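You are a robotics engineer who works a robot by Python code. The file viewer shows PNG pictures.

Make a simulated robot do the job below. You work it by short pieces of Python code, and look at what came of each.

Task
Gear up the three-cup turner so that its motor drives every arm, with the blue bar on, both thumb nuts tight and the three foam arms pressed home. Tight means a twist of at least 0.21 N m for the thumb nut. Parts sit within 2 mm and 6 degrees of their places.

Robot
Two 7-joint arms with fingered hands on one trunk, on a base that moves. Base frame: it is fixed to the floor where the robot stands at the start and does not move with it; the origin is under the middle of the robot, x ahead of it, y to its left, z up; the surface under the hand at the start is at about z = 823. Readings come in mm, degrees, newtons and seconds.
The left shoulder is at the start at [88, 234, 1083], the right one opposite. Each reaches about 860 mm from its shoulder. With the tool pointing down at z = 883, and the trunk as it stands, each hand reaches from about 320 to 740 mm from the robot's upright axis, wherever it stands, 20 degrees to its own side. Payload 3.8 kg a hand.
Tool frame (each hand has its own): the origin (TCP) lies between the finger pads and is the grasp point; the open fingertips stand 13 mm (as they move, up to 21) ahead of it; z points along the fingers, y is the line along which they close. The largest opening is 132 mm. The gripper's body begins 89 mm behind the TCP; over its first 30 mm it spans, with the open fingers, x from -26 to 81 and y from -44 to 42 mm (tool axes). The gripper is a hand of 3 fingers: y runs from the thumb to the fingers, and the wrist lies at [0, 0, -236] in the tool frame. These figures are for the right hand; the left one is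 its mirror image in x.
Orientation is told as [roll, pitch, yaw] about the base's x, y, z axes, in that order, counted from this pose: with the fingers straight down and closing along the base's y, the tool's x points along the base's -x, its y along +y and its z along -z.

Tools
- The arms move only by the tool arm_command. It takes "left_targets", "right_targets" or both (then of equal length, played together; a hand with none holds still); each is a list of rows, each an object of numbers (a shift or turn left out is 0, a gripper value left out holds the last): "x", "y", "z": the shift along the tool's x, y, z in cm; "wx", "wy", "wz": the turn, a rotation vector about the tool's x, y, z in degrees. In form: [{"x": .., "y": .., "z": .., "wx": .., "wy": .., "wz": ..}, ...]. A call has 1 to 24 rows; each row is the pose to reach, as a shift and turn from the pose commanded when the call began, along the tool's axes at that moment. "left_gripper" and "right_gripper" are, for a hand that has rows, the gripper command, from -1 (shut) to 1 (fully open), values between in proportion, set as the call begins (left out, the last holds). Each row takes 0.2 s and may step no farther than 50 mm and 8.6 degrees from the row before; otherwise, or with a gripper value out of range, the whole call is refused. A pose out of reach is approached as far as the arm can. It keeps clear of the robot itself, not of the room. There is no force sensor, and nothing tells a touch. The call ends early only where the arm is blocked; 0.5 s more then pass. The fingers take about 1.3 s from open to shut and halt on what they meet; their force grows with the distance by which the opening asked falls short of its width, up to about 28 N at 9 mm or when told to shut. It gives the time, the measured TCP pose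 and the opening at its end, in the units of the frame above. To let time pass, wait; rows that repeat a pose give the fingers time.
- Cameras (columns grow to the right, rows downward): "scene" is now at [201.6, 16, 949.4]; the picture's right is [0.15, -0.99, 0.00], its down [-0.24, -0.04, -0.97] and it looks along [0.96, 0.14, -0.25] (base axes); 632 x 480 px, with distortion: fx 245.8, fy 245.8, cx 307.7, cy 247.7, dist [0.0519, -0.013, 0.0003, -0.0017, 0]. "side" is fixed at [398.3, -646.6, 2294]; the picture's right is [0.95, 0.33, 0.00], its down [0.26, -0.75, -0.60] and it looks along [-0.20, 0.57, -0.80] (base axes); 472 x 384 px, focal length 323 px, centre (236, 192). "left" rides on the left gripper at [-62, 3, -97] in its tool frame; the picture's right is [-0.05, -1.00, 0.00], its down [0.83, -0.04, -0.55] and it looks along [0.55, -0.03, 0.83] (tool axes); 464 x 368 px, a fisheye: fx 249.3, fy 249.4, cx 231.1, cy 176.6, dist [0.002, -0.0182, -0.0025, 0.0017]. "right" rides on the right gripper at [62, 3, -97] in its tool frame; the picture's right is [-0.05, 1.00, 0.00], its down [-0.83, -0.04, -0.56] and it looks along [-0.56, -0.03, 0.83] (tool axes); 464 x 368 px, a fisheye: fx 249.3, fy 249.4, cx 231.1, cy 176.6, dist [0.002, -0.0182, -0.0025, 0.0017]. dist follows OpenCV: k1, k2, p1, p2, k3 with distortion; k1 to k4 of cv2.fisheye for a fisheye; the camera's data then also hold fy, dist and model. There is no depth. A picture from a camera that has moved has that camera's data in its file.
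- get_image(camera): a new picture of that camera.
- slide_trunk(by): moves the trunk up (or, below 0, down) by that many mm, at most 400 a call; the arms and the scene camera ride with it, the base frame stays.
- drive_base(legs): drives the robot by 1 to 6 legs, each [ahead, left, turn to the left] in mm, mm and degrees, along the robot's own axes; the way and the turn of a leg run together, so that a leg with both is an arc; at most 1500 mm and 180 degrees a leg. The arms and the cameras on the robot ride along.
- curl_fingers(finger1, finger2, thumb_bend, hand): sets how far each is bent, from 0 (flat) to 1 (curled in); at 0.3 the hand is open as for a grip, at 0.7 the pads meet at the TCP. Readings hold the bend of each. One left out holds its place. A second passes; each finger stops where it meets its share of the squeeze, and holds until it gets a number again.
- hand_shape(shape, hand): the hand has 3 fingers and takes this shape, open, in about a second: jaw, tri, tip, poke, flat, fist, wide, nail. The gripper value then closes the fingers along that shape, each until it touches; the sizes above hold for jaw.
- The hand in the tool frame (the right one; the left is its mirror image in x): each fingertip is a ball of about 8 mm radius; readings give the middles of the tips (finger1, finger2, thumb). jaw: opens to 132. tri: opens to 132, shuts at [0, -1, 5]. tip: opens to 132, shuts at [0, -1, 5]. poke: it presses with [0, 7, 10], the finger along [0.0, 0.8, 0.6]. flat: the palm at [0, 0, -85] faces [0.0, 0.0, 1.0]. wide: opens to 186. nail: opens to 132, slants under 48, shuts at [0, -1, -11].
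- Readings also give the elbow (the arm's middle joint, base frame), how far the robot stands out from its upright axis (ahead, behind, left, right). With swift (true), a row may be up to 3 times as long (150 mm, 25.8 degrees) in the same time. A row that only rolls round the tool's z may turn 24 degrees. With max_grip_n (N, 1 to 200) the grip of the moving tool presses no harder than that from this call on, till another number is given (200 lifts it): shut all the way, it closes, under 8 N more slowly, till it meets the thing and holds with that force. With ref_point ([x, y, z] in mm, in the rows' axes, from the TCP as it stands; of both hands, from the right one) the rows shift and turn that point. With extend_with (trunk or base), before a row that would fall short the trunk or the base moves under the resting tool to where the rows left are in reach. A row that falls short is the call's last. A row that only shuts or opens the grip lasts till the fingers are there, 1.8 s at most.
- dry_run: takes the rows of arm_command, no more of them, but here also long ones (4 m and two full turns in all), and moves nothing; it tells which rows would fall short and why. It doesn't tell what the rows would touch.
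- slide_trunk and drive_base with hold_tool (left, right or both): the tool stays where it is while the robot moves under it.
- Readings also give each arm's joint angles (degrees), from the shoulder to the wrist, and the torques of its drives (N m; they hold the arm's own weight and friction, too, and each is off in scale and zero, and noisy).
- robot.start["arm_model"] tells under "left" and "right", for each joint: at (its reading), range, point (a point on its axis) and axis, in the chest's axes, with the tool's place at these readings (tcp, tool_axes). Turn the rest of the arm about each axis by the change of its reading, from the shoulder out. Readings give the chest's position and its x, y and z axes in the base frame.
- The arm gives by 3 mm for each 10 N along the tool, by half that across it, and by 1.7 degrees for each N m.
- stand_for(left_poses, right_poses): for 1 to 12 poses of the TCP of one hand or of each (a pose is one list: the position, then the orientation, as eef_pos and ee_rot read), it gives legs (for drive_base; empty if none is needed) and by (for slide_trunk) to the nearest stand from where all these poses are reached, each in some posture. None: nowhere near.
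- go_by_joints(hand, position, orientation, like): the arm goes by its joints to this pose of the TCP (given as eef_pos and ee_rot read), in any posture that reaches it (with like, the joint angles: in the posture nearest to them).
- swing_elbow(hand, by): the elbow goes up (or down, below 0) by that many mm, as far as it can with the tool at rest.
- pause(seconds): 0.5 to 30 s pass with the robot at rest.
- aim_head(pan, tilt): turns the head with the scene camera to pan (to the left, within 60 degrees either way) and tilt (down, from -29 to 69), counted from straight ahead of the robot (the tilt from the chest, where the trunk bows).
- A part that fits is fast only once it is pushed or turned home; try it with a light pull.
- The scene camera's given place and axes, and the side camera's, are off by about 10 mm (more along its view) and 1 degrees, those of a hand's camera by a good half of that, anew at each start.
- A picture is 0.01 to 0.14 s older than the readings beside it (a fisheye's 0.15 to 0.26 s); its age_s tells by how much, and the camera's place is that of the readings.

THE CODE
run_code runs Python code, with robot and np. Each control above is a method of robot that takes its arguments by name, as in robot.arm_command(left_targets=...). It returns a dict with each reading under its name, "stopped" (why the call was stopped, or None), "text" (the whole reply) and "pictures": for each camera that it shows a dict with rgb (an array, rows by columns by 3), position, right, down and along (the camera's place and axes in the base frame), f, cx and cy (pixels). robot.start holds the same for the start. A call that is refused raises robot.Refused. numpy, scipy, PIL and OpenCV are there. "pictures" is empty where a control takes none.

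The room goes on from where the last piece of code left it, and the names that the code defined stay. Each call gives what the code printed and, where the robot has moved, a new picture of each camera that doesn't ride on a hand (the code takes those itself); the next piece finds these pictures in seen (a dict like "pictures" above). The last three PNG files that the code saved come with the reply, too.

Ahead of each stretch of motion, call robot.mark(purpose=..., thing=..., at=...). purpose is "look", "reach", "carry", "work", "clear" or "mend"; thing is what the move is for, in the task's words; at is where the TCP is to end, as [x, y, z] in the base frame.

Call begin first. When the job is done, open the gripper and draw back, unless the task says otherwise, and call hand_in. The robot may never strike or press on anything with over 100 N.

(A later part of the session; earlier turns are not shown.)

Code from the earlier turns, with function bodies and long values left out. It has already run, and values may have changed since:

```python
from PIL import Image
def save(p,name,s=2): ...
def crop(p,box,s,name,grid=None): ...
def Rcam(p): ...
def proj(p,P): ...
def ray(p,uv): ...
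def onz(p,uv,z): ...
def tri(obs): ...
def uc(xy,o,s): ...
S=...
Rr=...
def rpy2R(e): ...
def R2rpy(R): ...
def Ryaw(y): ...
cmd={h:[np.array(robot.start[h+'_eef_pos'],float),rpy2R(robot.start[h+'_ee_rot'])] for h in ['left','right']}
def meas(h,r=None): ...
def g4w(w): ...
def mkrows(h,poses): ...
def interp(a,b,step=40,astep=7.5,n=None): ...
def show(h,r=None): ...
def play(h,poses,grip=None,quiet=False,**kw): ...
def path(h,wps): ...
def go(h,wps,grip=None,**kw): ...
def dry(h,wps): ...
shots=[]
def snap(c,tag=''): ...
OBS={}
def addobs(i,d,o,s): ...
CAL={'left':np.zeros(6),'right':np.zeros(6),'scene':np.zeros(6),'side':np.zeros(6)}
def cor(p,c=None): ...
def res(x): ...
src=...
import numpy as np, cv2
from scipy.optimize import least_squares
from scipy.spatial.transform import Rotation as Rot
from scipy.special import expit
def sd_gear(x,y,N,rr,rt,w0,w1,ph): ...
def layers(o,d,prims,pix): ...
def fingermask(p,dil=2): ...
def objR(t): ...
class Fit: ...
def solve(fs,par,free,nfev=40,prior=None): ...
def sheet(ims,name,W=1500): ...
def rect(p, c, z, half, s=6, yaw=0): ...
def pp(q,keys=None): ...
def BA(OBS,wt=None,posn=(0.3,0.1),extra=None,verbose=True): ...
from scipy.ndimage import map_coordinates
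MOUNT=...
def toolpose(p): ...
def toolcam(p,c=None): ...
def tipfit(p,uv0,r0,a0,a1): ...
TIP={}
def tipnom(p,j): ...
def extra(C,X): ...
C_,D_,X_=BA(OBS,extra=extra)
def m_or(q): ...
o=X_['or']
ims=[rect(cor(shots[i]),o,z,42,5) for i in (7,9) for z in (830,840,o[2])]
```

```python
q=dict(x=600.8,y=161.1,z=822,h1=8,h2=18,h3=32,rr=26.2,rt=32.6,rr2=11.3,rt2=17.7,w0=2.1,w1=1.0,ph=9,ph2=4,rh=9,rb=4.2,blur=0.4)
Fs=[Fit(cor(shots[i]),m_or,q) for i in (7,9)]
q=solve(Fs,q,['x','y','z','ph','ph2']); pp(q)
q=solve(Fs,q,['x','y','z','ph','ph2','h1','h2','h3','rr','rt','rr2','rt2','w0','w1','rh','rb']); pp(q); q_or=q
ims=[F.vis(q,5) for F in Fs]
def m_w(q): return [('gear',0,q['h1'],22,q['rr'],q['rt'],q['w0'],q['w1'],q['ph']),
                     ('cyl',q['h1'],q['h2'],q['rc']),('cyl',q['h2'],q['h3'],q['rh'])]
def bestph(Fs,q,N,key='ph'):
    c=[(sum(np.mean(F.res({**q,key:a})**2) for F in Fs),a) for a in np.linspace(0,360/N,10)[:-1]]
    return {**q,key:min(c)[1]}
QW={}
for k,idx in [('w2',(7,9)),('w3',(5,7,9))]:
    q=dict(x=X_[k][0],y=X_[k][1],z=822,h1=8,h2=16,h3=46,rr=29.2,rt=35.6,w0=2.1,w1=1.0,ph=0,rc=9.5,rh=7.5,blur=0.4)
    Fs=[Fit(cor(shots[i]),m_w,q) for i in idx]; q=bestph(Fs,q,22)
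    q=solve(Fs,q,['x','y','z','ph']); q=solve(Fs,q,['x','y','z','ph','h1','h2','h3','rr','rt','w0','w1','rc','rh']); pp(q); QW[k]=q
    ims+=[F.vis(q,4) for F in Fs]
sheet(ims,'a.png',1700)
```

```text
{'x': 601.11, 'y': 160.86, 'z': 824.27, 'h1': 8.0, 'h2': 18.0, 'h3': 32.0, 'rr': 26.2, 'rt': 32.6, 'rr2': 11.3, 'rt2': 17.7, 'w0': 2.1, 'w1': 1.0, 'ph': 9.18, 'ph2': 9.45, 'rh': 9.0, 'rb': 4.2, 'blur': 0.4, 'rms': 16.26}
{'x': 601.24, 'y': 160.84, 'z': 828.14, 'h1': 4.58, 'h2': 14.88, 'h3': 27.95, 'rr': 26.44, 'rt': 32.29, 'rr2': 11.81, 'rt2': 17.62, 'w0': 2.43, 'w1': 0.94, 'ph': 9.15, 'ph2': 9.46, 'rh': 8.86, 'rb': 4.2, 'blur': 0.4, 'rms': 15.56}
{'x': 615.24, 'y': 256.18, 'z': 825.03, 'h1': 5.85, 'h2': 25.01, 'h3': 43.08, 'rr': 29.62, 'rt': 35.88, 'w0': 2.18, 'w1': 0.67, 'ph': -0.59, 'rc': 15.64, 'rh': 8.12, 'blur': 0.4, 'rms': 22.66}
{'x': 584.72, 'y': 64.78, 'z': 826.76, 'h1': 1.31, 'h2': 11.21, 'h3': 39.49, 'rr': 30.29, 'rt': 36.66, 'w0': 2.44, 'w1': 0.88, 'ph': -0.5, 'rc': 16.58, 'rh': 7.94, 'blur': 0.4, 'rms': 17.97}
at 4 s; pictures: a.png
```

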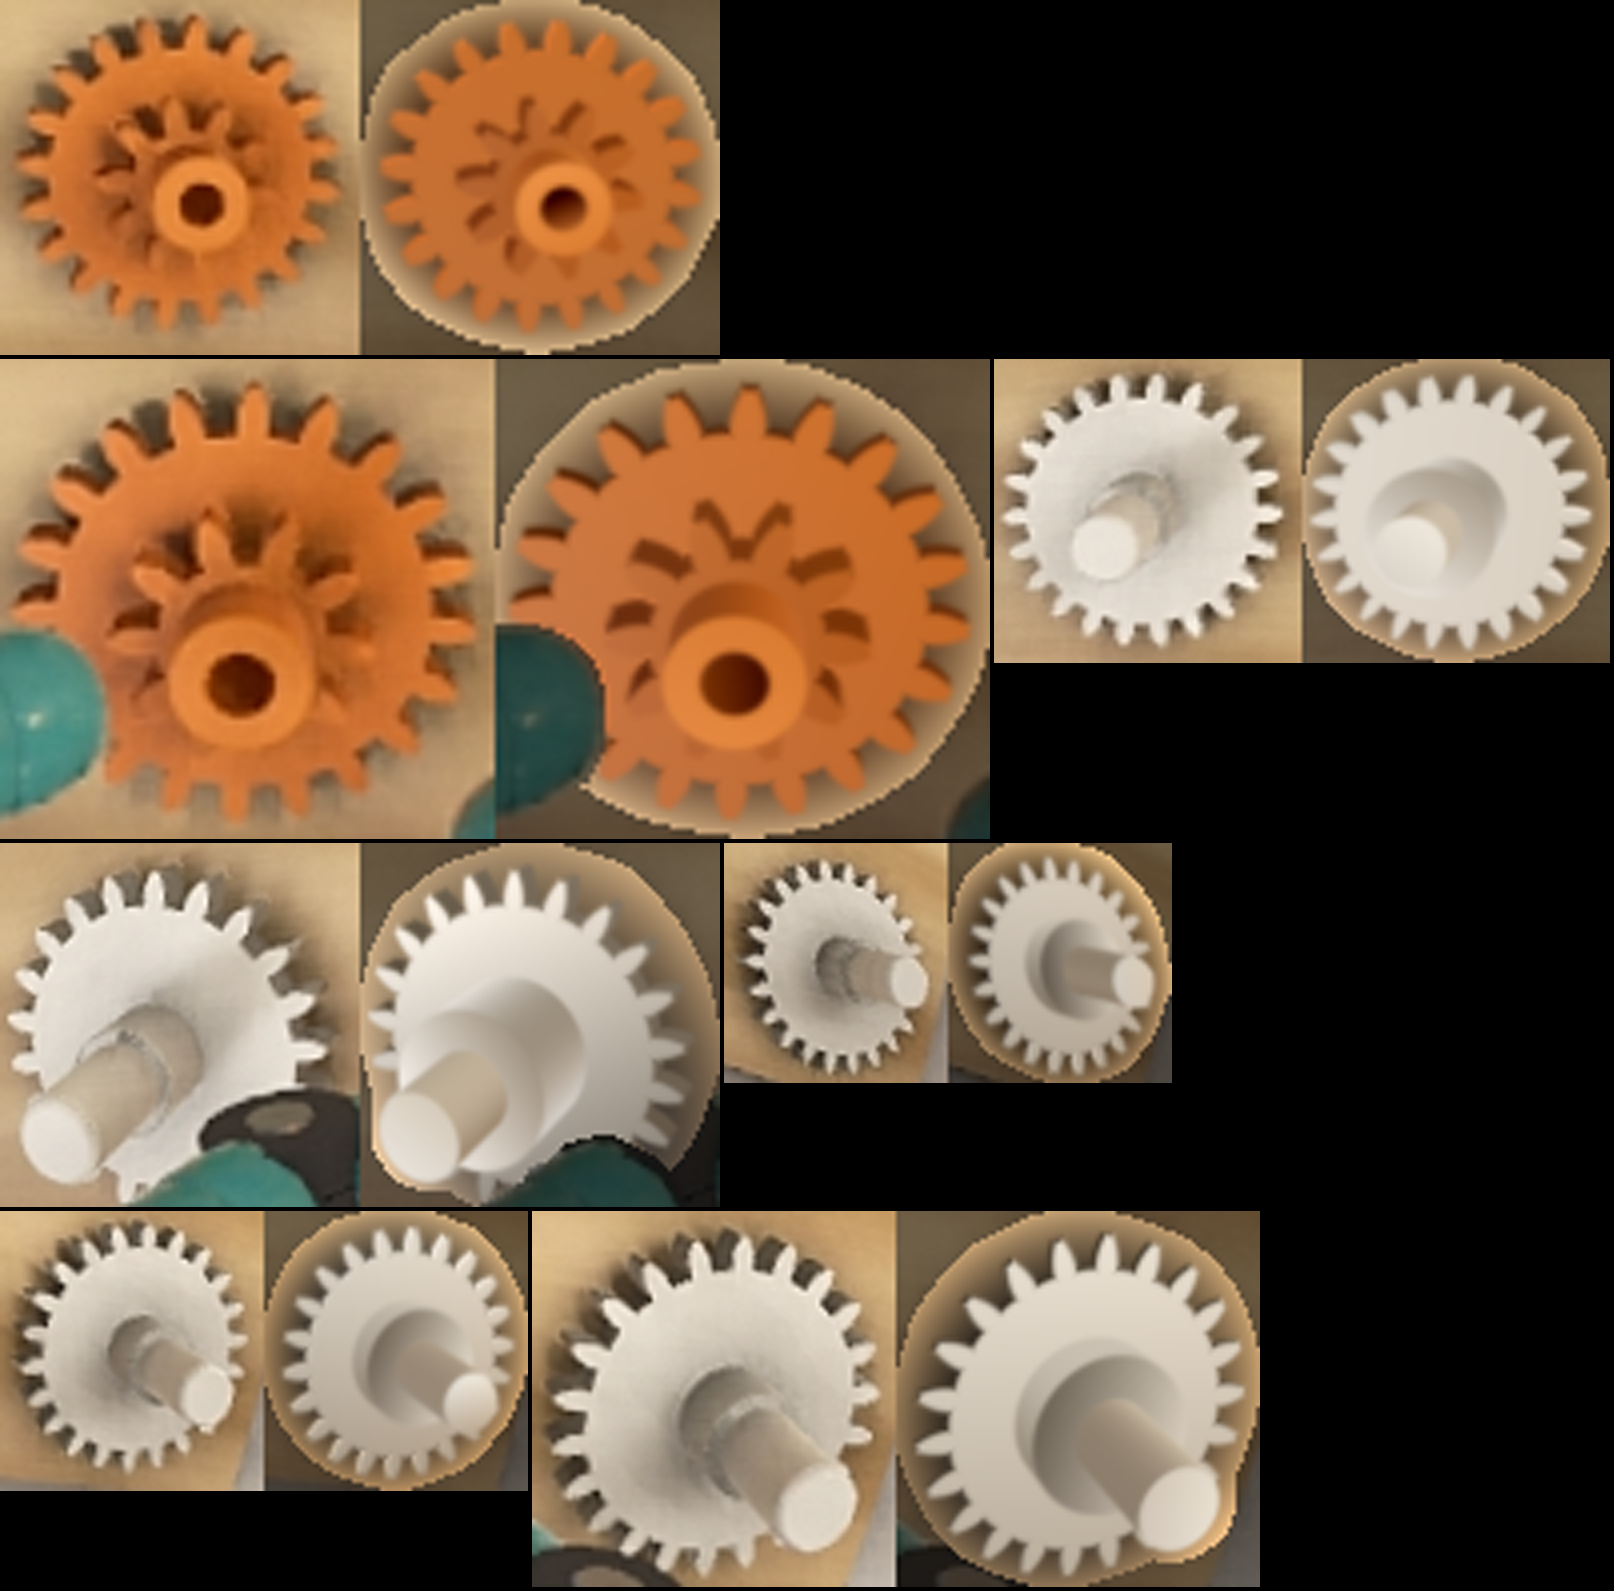

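```python
r=go('left',[((599.9,158.3,875),-9,30),((599.9,158.3,856),-9,12)])
p=snap('left','at orange'); print(toolpose(p)[0],R2rpy(toolpose(p)[1])); save(p,'a.png',2)
```

```text
t=4.9 left pos [602.5 159.  856.5] rot [0.2, 0.0, -8.8] w 36.1 meas-cmd [2.6 0.7 0.5] stopped None
shot 10 left at orange
[601.52 159.92 856.02] [ 0.09 -0.07 -8.82]
at 5 s; pictures: scene, side, a.png
```

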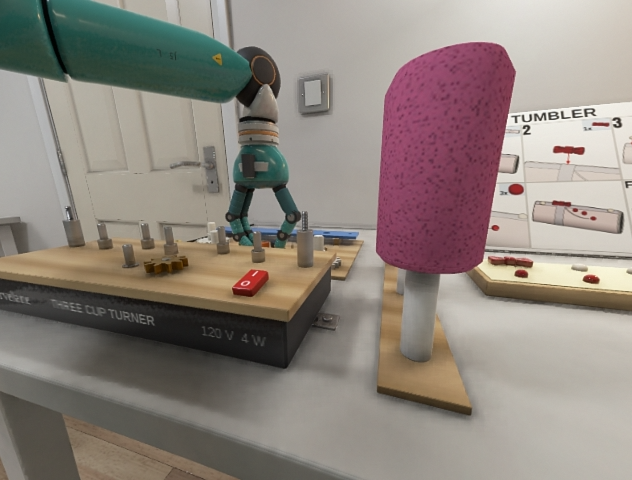

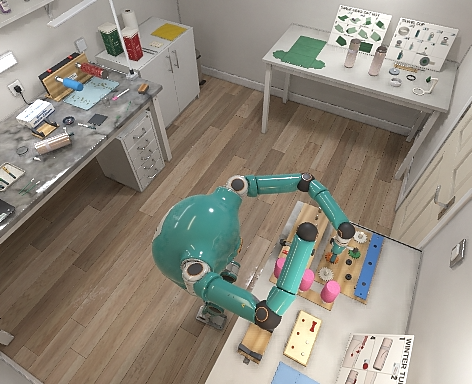

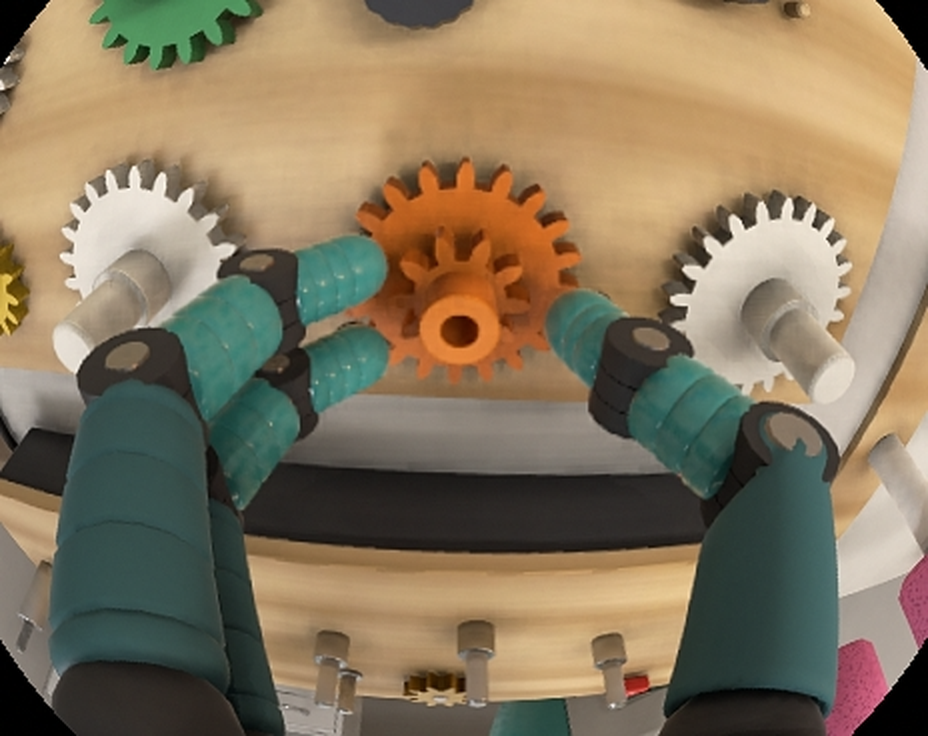

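```python
q=dict(q_or); q.update(z=824,h1=8,h2=18,h3=32,rh=9,rt=32.6,rt2=17.6)
for i in (7,9,10):
    F=Fit(cor(shots[i]),m_or,q); qq=solve(F,q,['x','y','z','ph','ph2']); pp(qq,['x','y','z','ph','ph2','rms'])
Fs=[Fit(cor(shots[i]),m_or,q) for i in (7,9,10)]
q=solve(Fs,q,['x','y','z','ph','ph2','h2','h3','rr','rt','rr2','rt2','w0','w1','rh','rb']); pp(q); q_or=q
t,R=toolpose(shots[10]); print(R.T@(np.array([q['x'],q['y'],q['z']+q['h3']])-t))
sheet([F.vis(q,5) for F in Fs[1:]],'a.png',1700)
```

```text
{'x': 601.82, 'y': 161.15, 'z': 822.92, 'ph': 9.36, 'ph2': 9.39, 'rms': 14.85}
{'x': 600.6, 'y': 160.86, 'z': 823.35, 'ph': 9.22, 'ph2': 9.37, 'rms': 14.9}
{'x': 600.35, 'y': 161.61, 'z': 821.73, 'ph': 9.11, 'ph2': 8.41, 'rms': 16.03}
{'x': 601.3, 'y': 161.31, 'z': 824.01, 'h1': 8.0, 'h2': 18.22, 'h3': 31.22, 'rr': 26.21, 'rt': 32.01, 'rr2': 11.61, 'rt2': 17.82, 'w0': 2.42, 'w1': 0.75, 'ph': 9.24, 'ph2': 9.09, 'rh': 8.94, 'rb': 4.2, 'blur': 0.4, 'rms': 16.33}
[0.43 1.34 0.79]
at 5 s; pictures: a.png
```

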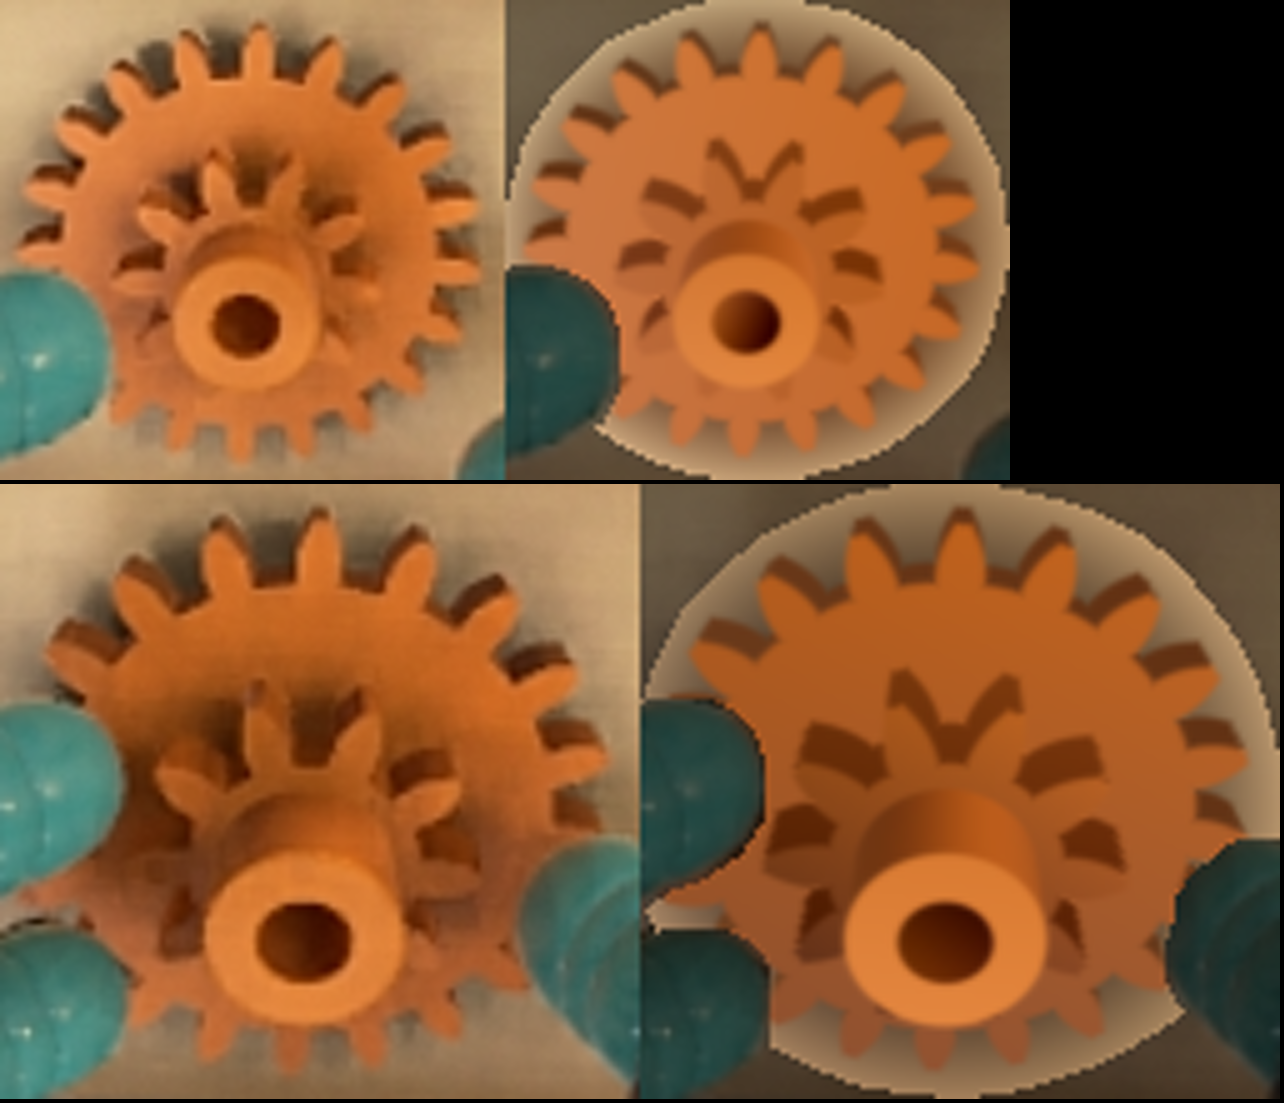

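```python
c=cmd['left']
r=play('left',[(c[0],c[1])],grip=-1); print(r['left_fingertips'],r['left_bend'],r['left_joint torques'])
p=snap('left','gripped orange'); a=cv2.resize(p['rgb'][60:230,130:340],None,fx=4,fy=4,interpolation=cv2.INTER_CUBIC)
robot.mark(purpose='carry',thing='orange gear',at=[420,233,898])
r=go('left',[((599.9,158.3,868),-9,12),((599.9,158.3,900),-9,32),((585,165,935),-9)]); print(r['left_fingertips'],r['left_bend'])
p=snap('left','lifted orange'); b=cv2.resize(p['rgb'][60:230,130:340],None,fx=4,fy=4,interpolation=cv2.INTER_CUBIC)
print(toolpose(p)[0],R2rpy(toolpose(p)[1])); sheet([a,b],'a.png',1700); save(p,'b.png',2)
```

```text
t=6.2 left pos [600.8 160.1 857.1] rot [0.3, 0.0, -8.8] w 13.5 meas-cmd [0.9 1.8 1.1] stopped None
[[-12.3, 15.4, 6.2], [11.4, 13.6, 6.0], [0.1, -18.1, 3.6]] [0.66, 0.66, 0.65] [16.15, 4.34, 5.4, -0.09, 0.35, -0.5, 0.03]
shot 11 left gripped orange
t=7.3 left pos [585.6 165.2 935.9] rot [0.1, -0.1, -8.8] w 13.0 meas-cmd [0.6 0.2 0.9] stopped None
[[-12.3, 15.4, 6.2], [11.3, 14.4, 6.7], [0.4, -15.8, 4.7]] [0.66, 0.66, 0.65]
shot 12 left lifted orange
[585.16 165.73 933.78] [ 0.01 -0.11 -8.68]
at 7 s; pictures: scene, side, a.png, b.png
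```

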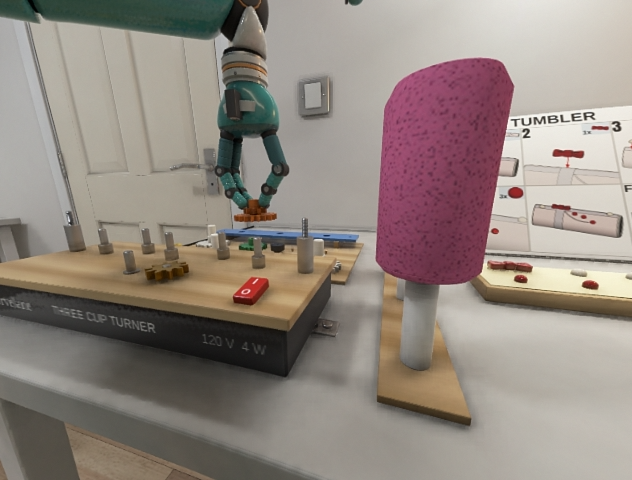

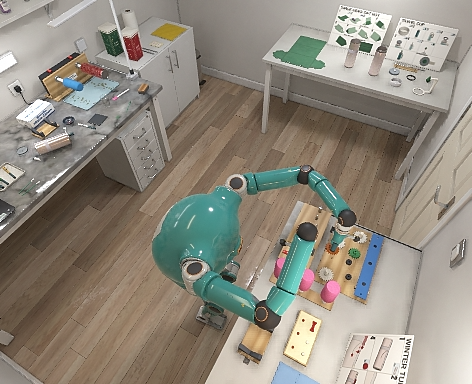

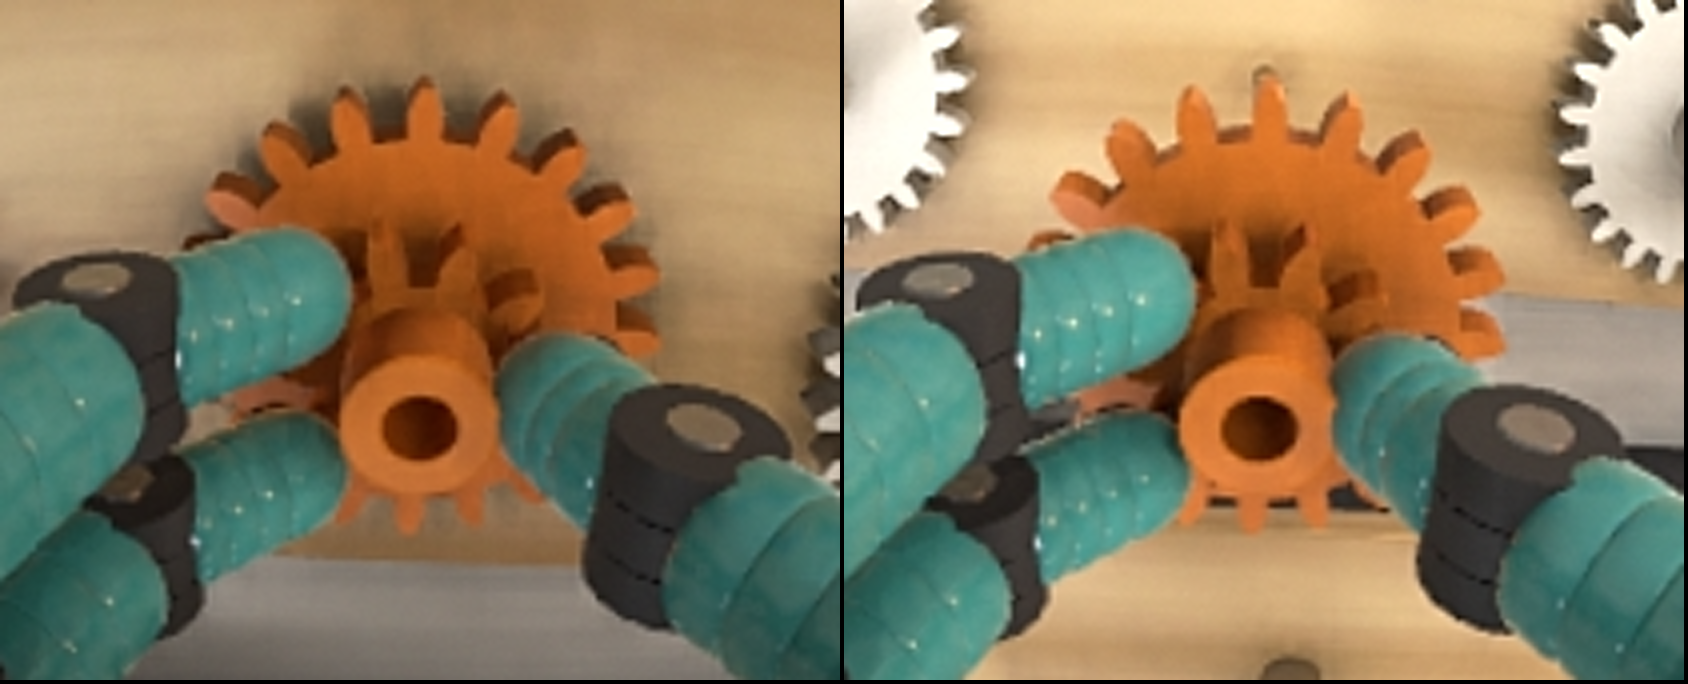

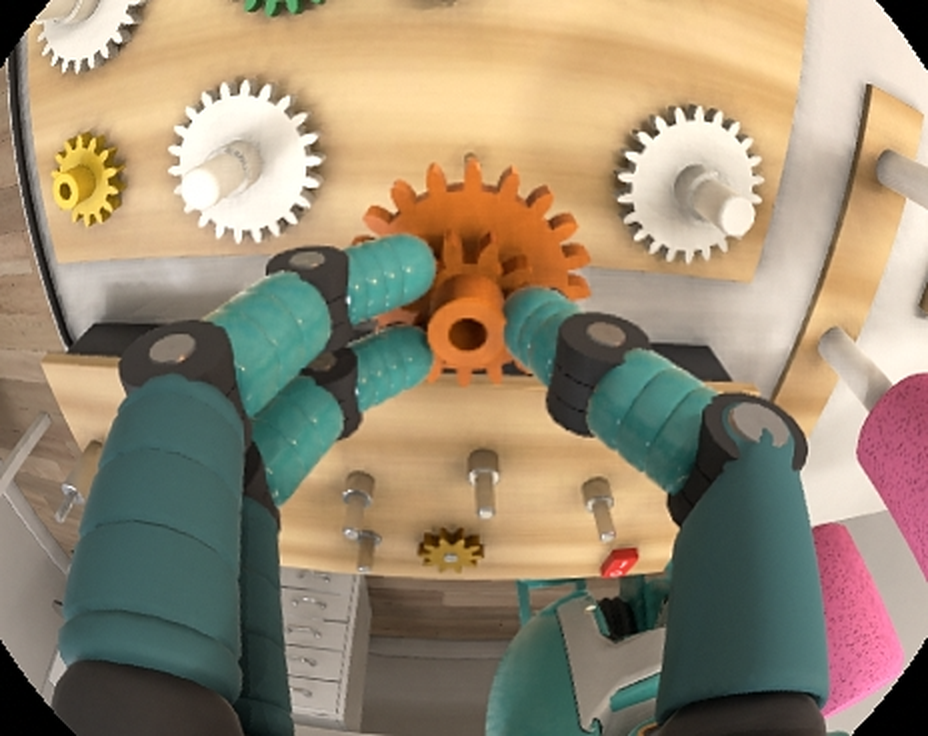

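```python
r=go('left',[((530,195,945),-9),((480,224,945),-9)])
p=snap('left','toward F'); print(toolpose(p)[0],R2rpy(toolpose(p)[1])); save(p,'a.png',3)
```

```text
t=8.5 left pos [480.6 222.4 945.3] rot [0.0, -0.3, -8.6] w 13.0 meas-cmd [ 0.6 -1.6  0.3] stopped None
shot 13 left toward F
[480.28 224.29 945.28] [ 0.05 -0.29 -8.81]
at 8 s; pictures: scene, side, a.png
```

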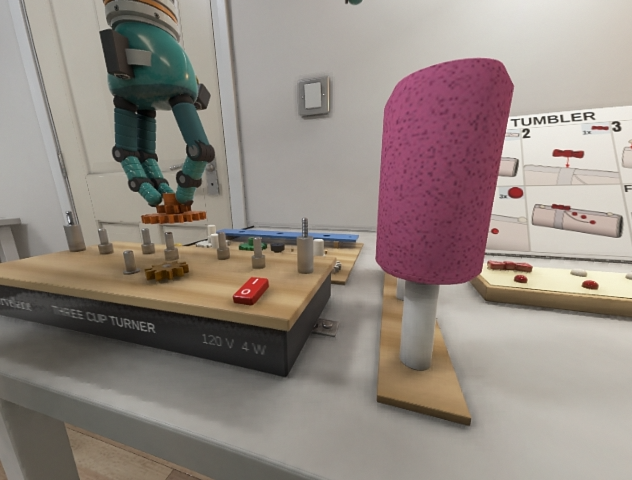

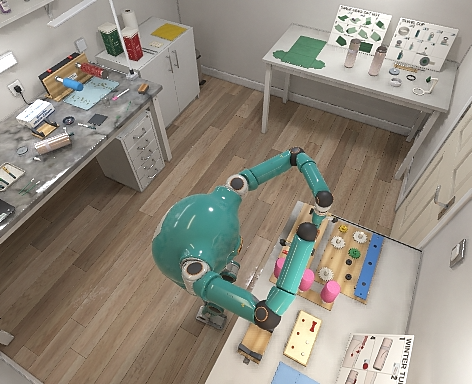

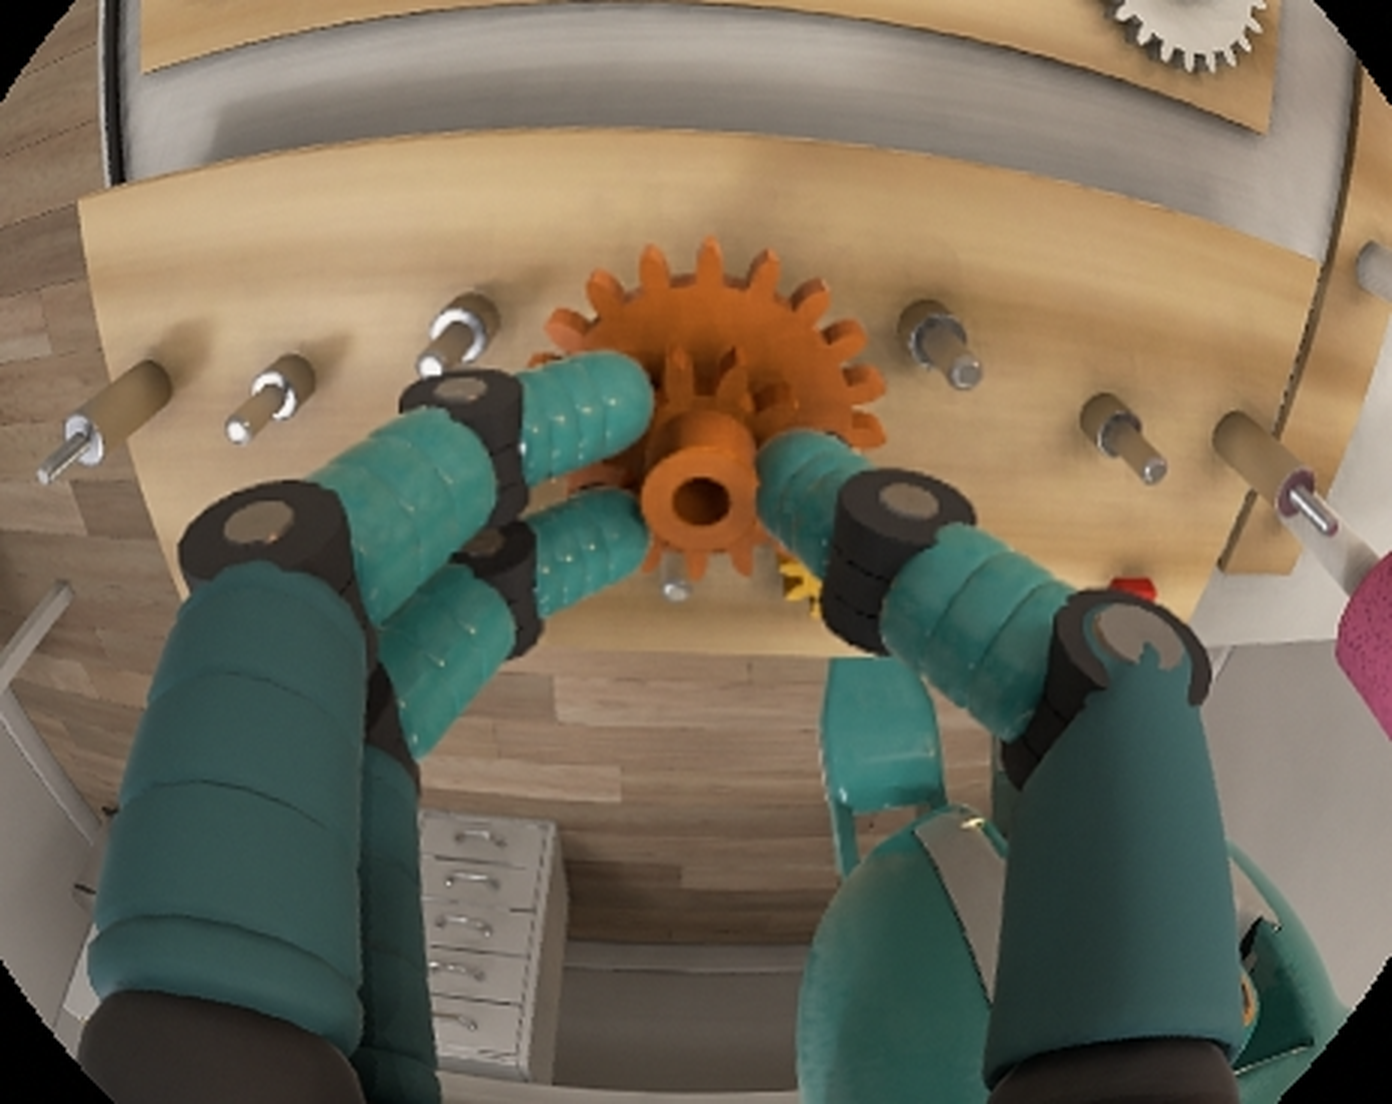

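```python
addobs(13,{'A':(238,432),'B':(431,366),'D':(966,375),'E':(1156,468),'F':(676,591),'PL':(45,475),'PR':(1331,526),'c2':(1317,263),'cBL':(79,202),'pFR':(1267,134),'pFL':(143,72)},(0,0),3)
addobs(12,{'D':(487,512),'E':(608,536),'M':(450,559),'F':(363,566),'cBL':(42,358),'pFR':(754,281),'pFL':(56,263),'w3':(736,215),'w2':(201,188),'rk':(870,85),'PL':(60,517)},(0,0),2)
addobs(10,{'D':(478,699),'E':(617,704),'pFR':(np.nan,0)},(0,0),2); del OBS[(10,'pFR')]
C_,D_,X_=BA(OBS,extra=extra); CAL.update(C_)
def cs(i): return cor(shots[i],CAL[shots[i]['cam']]+D_.get(i,np.zeros(6)))
def zoom(p,uv,half=14,s=9,marks=None,label=''):
    x0,y0=int(round(uv[0]))-half,int(round(uv[1]))-half
    im=np.array(Image.fromarray(p['rgb']).crop((x0,y0,x0+2*half+1,y0+2*half+1)).resize(((2*half+1)*s,)*2,Image.BICUBIC))
    for m in (marks if marks is not None else []): cv2.circle(im,(int((m[0]-x0+.5)*s),int((m[1]-y0+.5)*s)),1,(255,0,0),-1)
    cv2.putText(im,label,(3,14),0,0.5,(0,0,255),1); return im
def circ(c,r,z=None,n=16):
    a=np.linspace(0,2*np.pi,n,endpoint=False); return np.c_[c[0]+r*np.cos(a),c[1]+r*np.sin(a),0*a+(c[2] if z is None else z)]
ims=[]
for k in 'ABCDEF':
    for i in (0,5,7,9,12,13):
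        if (i,k) in OBS:
            p=cs(i); X=X_[k]; mk=np.vstack([circ(X,3.9,n=10),circ(X,7,X[2]-21.5,12)])
            ims.append(zoom(p,proj(p,X-[0,0,10])[0],17,7,proj(p,mk),f'{k}{i}'))
sheet(ims,'a.png',1750)
```

```text
rms 0.7676205489263528
left [-1.09  1.3   6.64 -0.72  0.03  0.04] [0.5  0.4  0.67 0.16 0.18 0.11]
right [-0.16 -0.42 -8.35 -0.21  0.43  0.07] [0.8  0.79 0.91 0.24 0.18 0.18]
scene [-2.46 -0.06 11.13 -0.09 -1.09  0.88] [1.24 1.9  1.45 0.37 0.25 0.24]
 shot 0 [-0.19  0.15 -0.05 -0.07 -0.11  0.01]
 shot 1 [ 0.01 -0.01 -0.04 -0.01  0.02  0.01]
 shot 2 [-0.   -0.    0.02 -0.   -0.02  0.02]
 shot 5 [ 0.06 -0.01 -0.21  0.01  0.18 -0.26]
 shot 7 [-0.03  0.29  0.24 -0.22 -0.04  0.06]
 shot 9 [ 0.   -0.07 -0.08 -0.02 -0.07 -0.05]
 shot 10 [ 0.05  0.17 -0.17 -0.09  0.01 -0.02]
 shot 12 [-0.11 -0.27  0.26  0.19 -0.01  0.11]
 shot 13 [ 0.22 -0.34  0.02  0.2   0.07  0.08]
A [483.3  331.92 898.81] [0.71 0.67 0.98]
B [490.35 277.72 898.23] [0.63 0.51 0.88]
C [467.78 227.9  897.97] [0.64 0.49 0.79]
D [477.31 168.03 898.03] [0.59 0.42 0.74]
E [450.41 114.35 898.14] [0.64 0.5  0.77]
F [420.08 235.53 888.17] [0.7  0.54 0.85]
M [412.68 190.79 878.17] [0.71 0.58 0.85]
PL [491.79 383.67 920.04] [0.77 0.76 0.97]
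PR [442.18  62.2  918.8 ] [0.65 0.62 0.84]
c1 [350.22  57.13 866.23] [0.91 0.79 1.15]
c2 [498.6   34.87 864.68] [0.72 0.68 0.98]
cBL [554.24 395.01 864.25] [0.88 1.11 1.28]
or [600.45 161.38 853.9 ] [0.67 0.47 1.34]
pFL [590.75 393.81 823.22] [0.93 1.07 1.46]
pFR [534.    23.61 821.33] [0.76 0.72 1.15]
rk [644.32 -49.62 814.71] [0.78 3.42 3.44]
w2 [615.68 255.37 869.08] [0.67 0.87 1.47]
w3 [586.03  66.12 867.18] [0.66 0.66 1.1 ]
at 8 s; pictures: a.png
```

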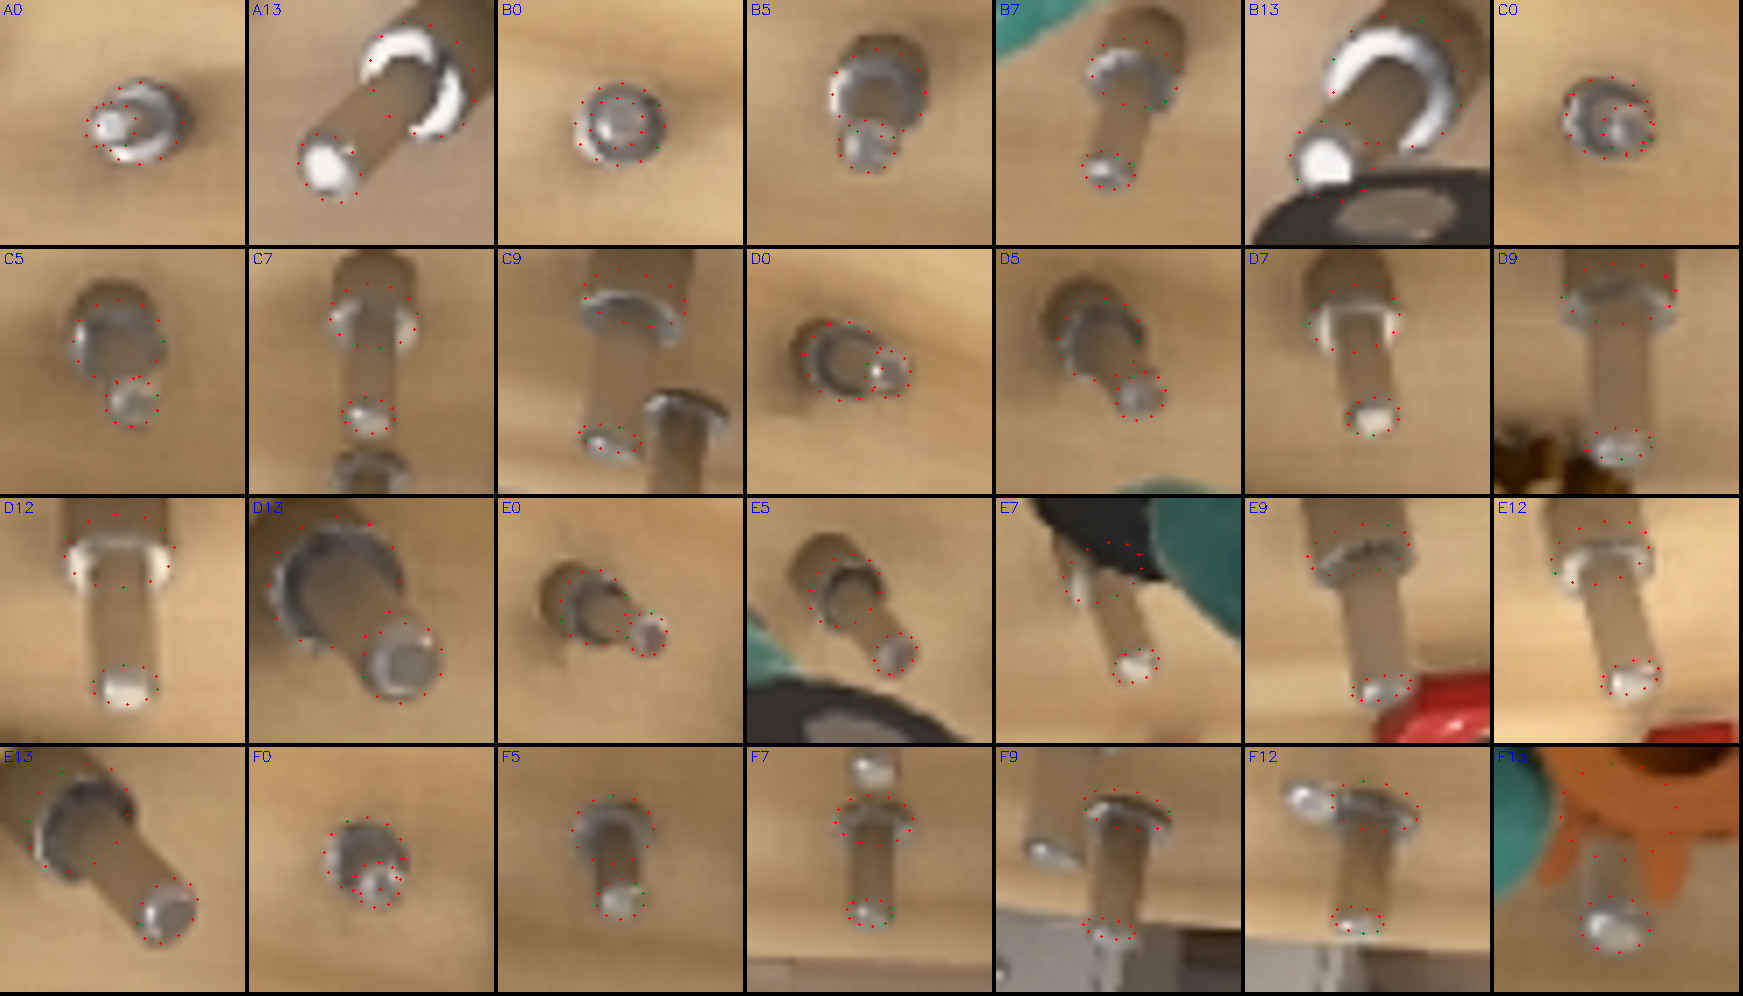

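```python
def sd_gear(x,y,N,rr,rt,w0,w1,ph):
    # involute, module 3; w0 = half thickness at pitch circle; w1 unused
    r=np.hypot(x,y); t=np.arctan2(y,x)-np.radians(ph); P=2*np.pi/N
    t=np.abs((t+P/2)%P-P/2); rp=1.5*N; rb=rp*np.cos(np.radians(20))
    al=np.arccos(np.clip(rb/np.maximum(r,1e-6),0,1)); half=w0/rp+0.0149-(np.tan(al)-al)
    return np.minimum(r-rr,np.maximum(r-rt,(t-half)*np.minimum(r,rb)))
class Fit2(Fit):
    hp=2.5
    def __init__(s,*a,**k):
        super().__init__(*a,**k); s.u0,s.v0=s.u.min(),s.v.min(); s.sh=(s.v.max()-s.v0+1,s.u.max()-s.u0+1)
        m=np.zeros(s.sh,np.float32); m[s.v-s.v0,s.u-s.u0]=1; s.mb=cv2.GaussianBlur(m,(0,0),s.hp,borderType=cv2.BORDER_CONSTANT)[s.v-s.v0,s.u-s.u0]
        s.Ih=s.H(s.I)
    def H(s,A):
        im=np.zeros(s.sh+(A.shape[1],)); im[s.v-s.v0,s.u-s.u0]=A
        b=cv2.GaussianBlur(im,(0,0),s.hp,borderType=cv2.BORDER_CONSTANT).reshape(im.shape)[s.v-s.v0,s.u-s.u0]
        return A-0.9*b/s.mb[:,None]
    def design(s,par):
        Ro=s.Rb@objR((par.get('tx',0),par.get('ty',0))); P=np.array([par['x'],par['y'],par['z']])
        ls=layers(Ro.T@(s.p['position']-P),s.d@Ro,s.model(par),par.get('blur',0.38)/s.p['f'])
        bg=1-sum(w for w,b in ls); cols=[bg,bg*s.uu,bg*s.vv]
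        for w,b in ls: cols+= [w,w*s.uu,w*s.vv] if isinstance(b,str) else [w,w*b,w*b*b]
        A=np.array(cols).T; Ah=s.H(A); mu=s.I.mean(0)
        c=np.linalg.solve(Ah.T@Ah+0.005*np.eye(A.shape[1]),Ah.T@(s.Ih-0.1*mu)); return A,Ah,c,mu
    def render(s,par): A,Ah,c,mu=s.design(par); return A@c+mu
    def res(s,par): A,Ah,c,mu=s.design(par); return (Ah@c+0.1*mu-s.Ih).ravel()*2
q=dict(q_or); q.update(w0=2.0,rt=32.7,rr=26.25,rr2=11.25,rt2=17.7,h2=18,h3=32,z=823.5,blur=0.33)
Fs=[Fit2(cs(i),m_or,q) for i in (7,9,10)]
q=solve(Fs,q,['x','y','z','ph','ph2','h1','h2','h3','rr','rt','rr2','rt2','w0','rh','rb','blur']); pp(q); q_or=q
ims=[F.vis(q,4) for F in Fs[1:]]
def m_pin(q): return [('cyl',-q['hc']-q['hb'],-q['hc'],q['rc']),('cyl',-q['hc'],-1.2,q['rp']),('cyl',0,0,q['rf'])]
for k,i in [('D',13),('A',13),('E',13),('B',5)]:
    X=X_[k]; q=dict(x=X[0],y=X[1],z=X[2],hc=20,hb=12,rc=7,rp=3.9,rf=2.7,blur=0.33)
    F=Fit2(cs(i),m_pin,q); q=solve(F,q,['x','y','hc','hb','rc','rp','rf']); pp(q); ims.append(F.vis(q,7))
sheet(ims,'a.png',1800)
```

```text
{'x': 600.55, 'y': 161.42, 'z': 823.35, 'h1': 8.04, 'h2': 17.94, 'h3': 31.21, 'rr': 26.56, 'rt': 32.61, 'rr2': 11.46, 'rt2': 17.71, 'w0': 1.96, 'w1': 0.75, 'ph': 9.23, 'ph2': 9.23, 'rh': 8.9, 'rb': 4.25, 'blur': 0.38, 'rms': 17.67}
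{'x': 476.99, 'y': 167.86, 'z': 898.03, 'hc': 21.87, 'hb': 10.34, 'rc': 7.19, 'rp': 3.95, 'rf': 3.15, 'blur': 0.33, 'rms': 15.82}
{'x': 483.53, 'y': 332.35, 'z': 898.81, 'hc': 19.99, 'hb': 13.34, 'rc': 6.4, 'rp': 3.85, 'rf': 2.42, 'blur': 0.33, 'rms': 25.49}
{'x': 449.81, 'y': 114.1, 'z': 898.14, 'hc': 19.18, 'hb': 12.82, 'rc': 6.73, 'rp': 3.96, 'rf': 3.57, 'blur': 0.33, 'rms': 16.41}
{'x': 489.8, 'y': 277.87, 'z': 898.23, 'hc': 20.04, 'hb': 11.49, 'rc': 7.15, 'rp': 4.63, 'rf': 2.91, 'blur': 0.33, 'rms': 16.92}
at 8 s; pictures: a.png
```

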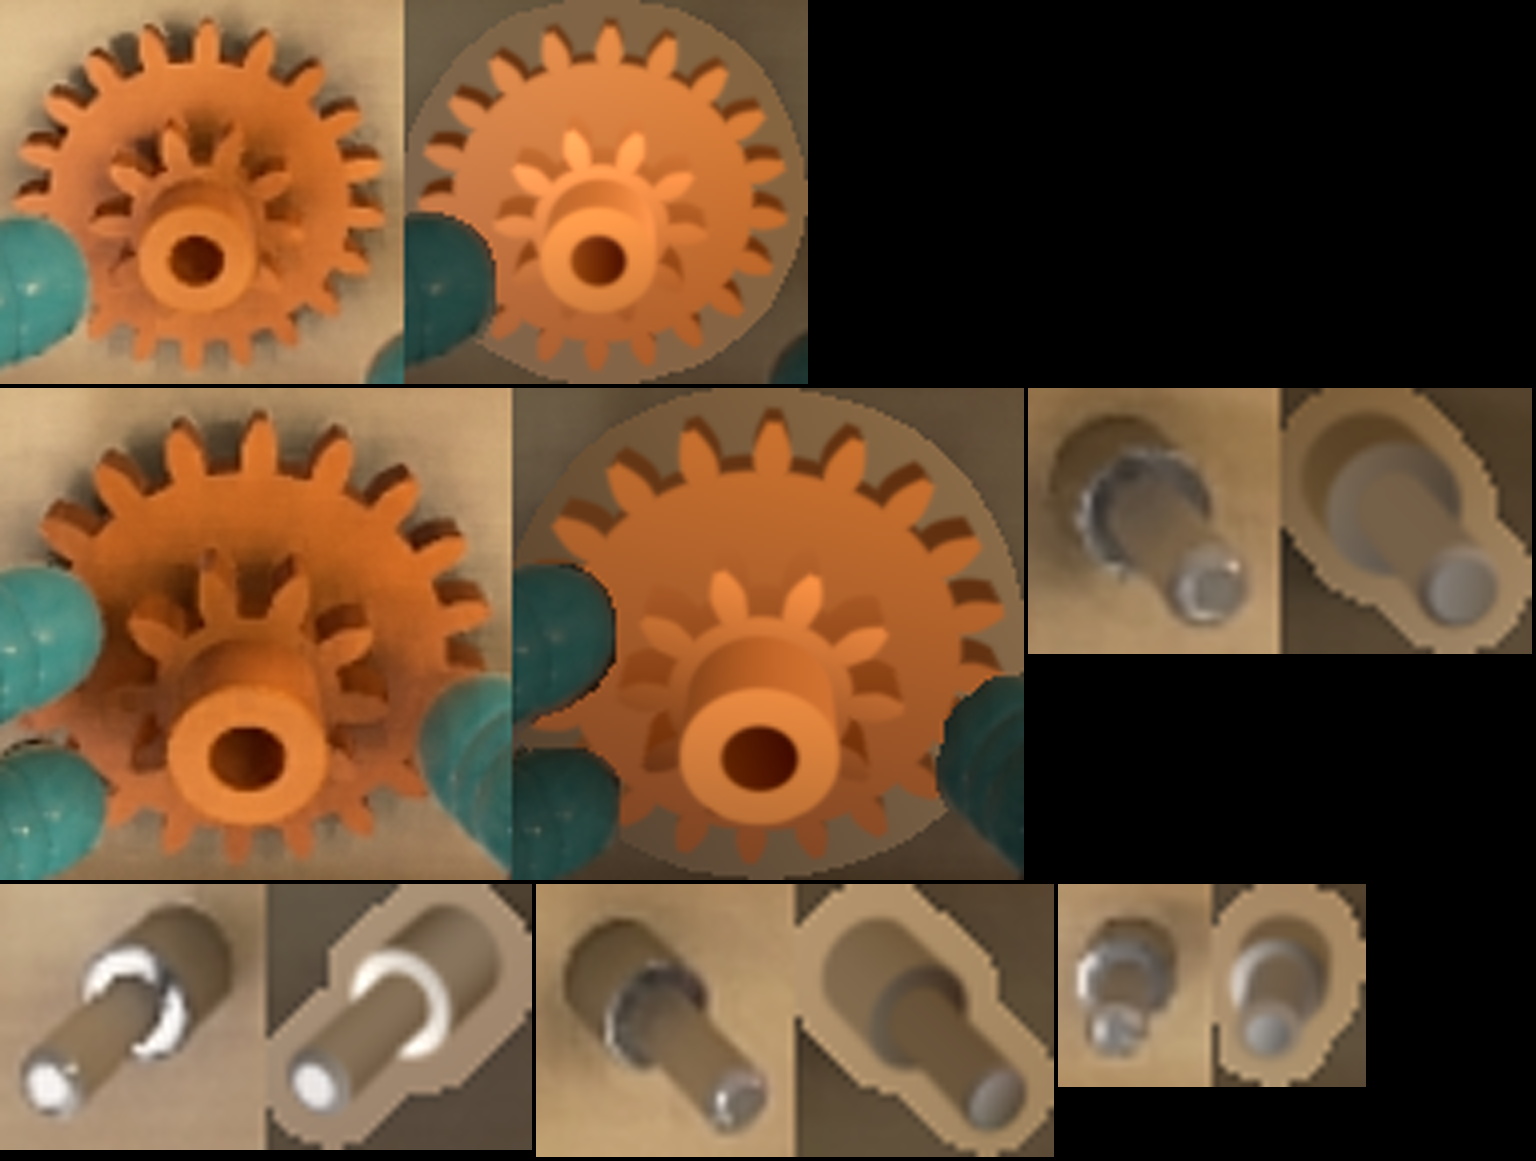

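```python
def m_mot(q): return [('gear',0,8,10,11.4,17.7,1.96,0,q['ph']),('cyl',8,q['hs'],q['rs'])]
def m_post(q): return [('cyl',-q['hb'],0,q['rc']),('cyl',0,q['hs'],q['rs'])]
def m_w(q): return [('gear',0,8,22,29.55,35.65,1.96,0,q['ph']),('cyl',8,q['h2'],q['rc']),('cyl',q['h2'],q['h3'],q['rh'])]
def m_y(q): return [('gear',0,8,14,17.5,23.65,1.96,0,q['ph']),('cyl',8,q['h3'],q['rh']),('cyl',q['h3'],q['h3'],4.25)]
def m_g(q): return [('gear',0,8,18,23.5,29.65,1.96,0,q['ph']),('cyl',8,q['h3'],q['rh']),('cyl',q['h3'],q['h3'],4.25)]
ims=[]
q=dict(x=412.7,y=190.8,z=868,ph=0,hs=10,rs=3,blur=0.38); Fs=[Fit2(cs(i),m_mot,q) for i in (0,5,7,12)]
q=bestph(Fs,q,10); q=solve(Fs,q,['x','y','z','ph','hs','rs']); pp(q); q_m=q; ims+=[F.vis(q,5) for F in Fs]
for k,idx in [('w2',(7,12)),('w3',(5,7,9,12))]:
    q=dict(QW[k]); q.update(z=823.3,h2=20,h3=45,rc=9,rh=7.5,blur=0.38)
    Fs=[Fit2(cs(i),m_w,q) for i in idx]; q=solve(Fs,q,['x','y','z','ph','h2','h3','rc','rh']); pp(q,['x','y','z','ph','h2','h3','rc','rh','rms']); QW[k]=q; ims+=[F.vis(q,3) for F in Fs[-2:]]
yy=tri([(cs(7),uc((106,301),(60,0),3.6)),(cs(9),uc((41,383),(0,0),3)),(cs(12),uc((66,190),(0,0),2))]); print(yy)
q=dict(x=yy[0][0],y=yy[0][1],z=823.3,ph=0,h3=yy[0][2]-823.3,rh=9,blur=0.38); Fs=[Fit2(cs(i),m_y,q) for i in (7,9,12)]
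q=bestph(Fs,q,14); q=solve(Fs,q,['x','y','z','ph','h3','rh']); pp(q); q_y=q; ims+=[F.vis(q,4) for F in Fs]
QP={}
for k,idx in [('PL',(0,13)),('PR',(0,5,13))]:
    X=X_[k]; q=dict(x=X[0],y=X[1],z=901,hb=35,rc=8,hs=18,rs=3,blur=0.38); Fs=[Fit2(cs(i),m_post,q) for i in idx]
    q=solve(Fs,q,['x','y','z','hb','rc','hs','rs']); pp(q); QP[k]=q; ims+=[F.vis(q,4) for F in Fs]
sheet(ims,'a.png',1800)
```

```text
{'x': 413.13, 'y': 190.63, 'z': 869.99, 'ph': 9.14, 'hs': 9.86, 'rs': 3.61, 'blur': 0.38, 'rms': 17.04}
{'x': 615.26, 'y': 255.62, 'z': 824.7, 'h2': 22.7, 'h3': 44.94, 'ph': -0.72, 'rc': 10.56, 'rh': 7.72, 'rms': 20.9}
{'x': 584.92, 'y': 65.37, 'z': 827.0, 'h2': 26.68, 'h3': 39.85, 'ph': -0.59, 'rc': 14.13, 'rh': 7.74, 'rms': 38.72}
(array([630.01, 345.48, 845.49]), [0.1, 0.2, 0.2])
{'x': 629.88, 'y': 344.46, 'z': 824.93, 'ph': 10.8, 'h3': 22.21, 'rh': 8.93, 'blur': 0.38, 'rms': 23.33}
{'x': 491.99, 'y': 383.6, 'z': 902.19, 'hb': 35.33, 'rc': 7.62, 'hs': 19.1, 'rs': 2.27, 'blur': 0.38, 'rms': 24.25}
{'x': 442.05, 'y': 62.18, 'z': 902.27, 'hb': 36.22, 'rc': 7.65, 'hs': 17.84, 'rs': 1.52, 'blur': 0.38, 'rms': 24.63}
at 8 s; pictures: a.png
```

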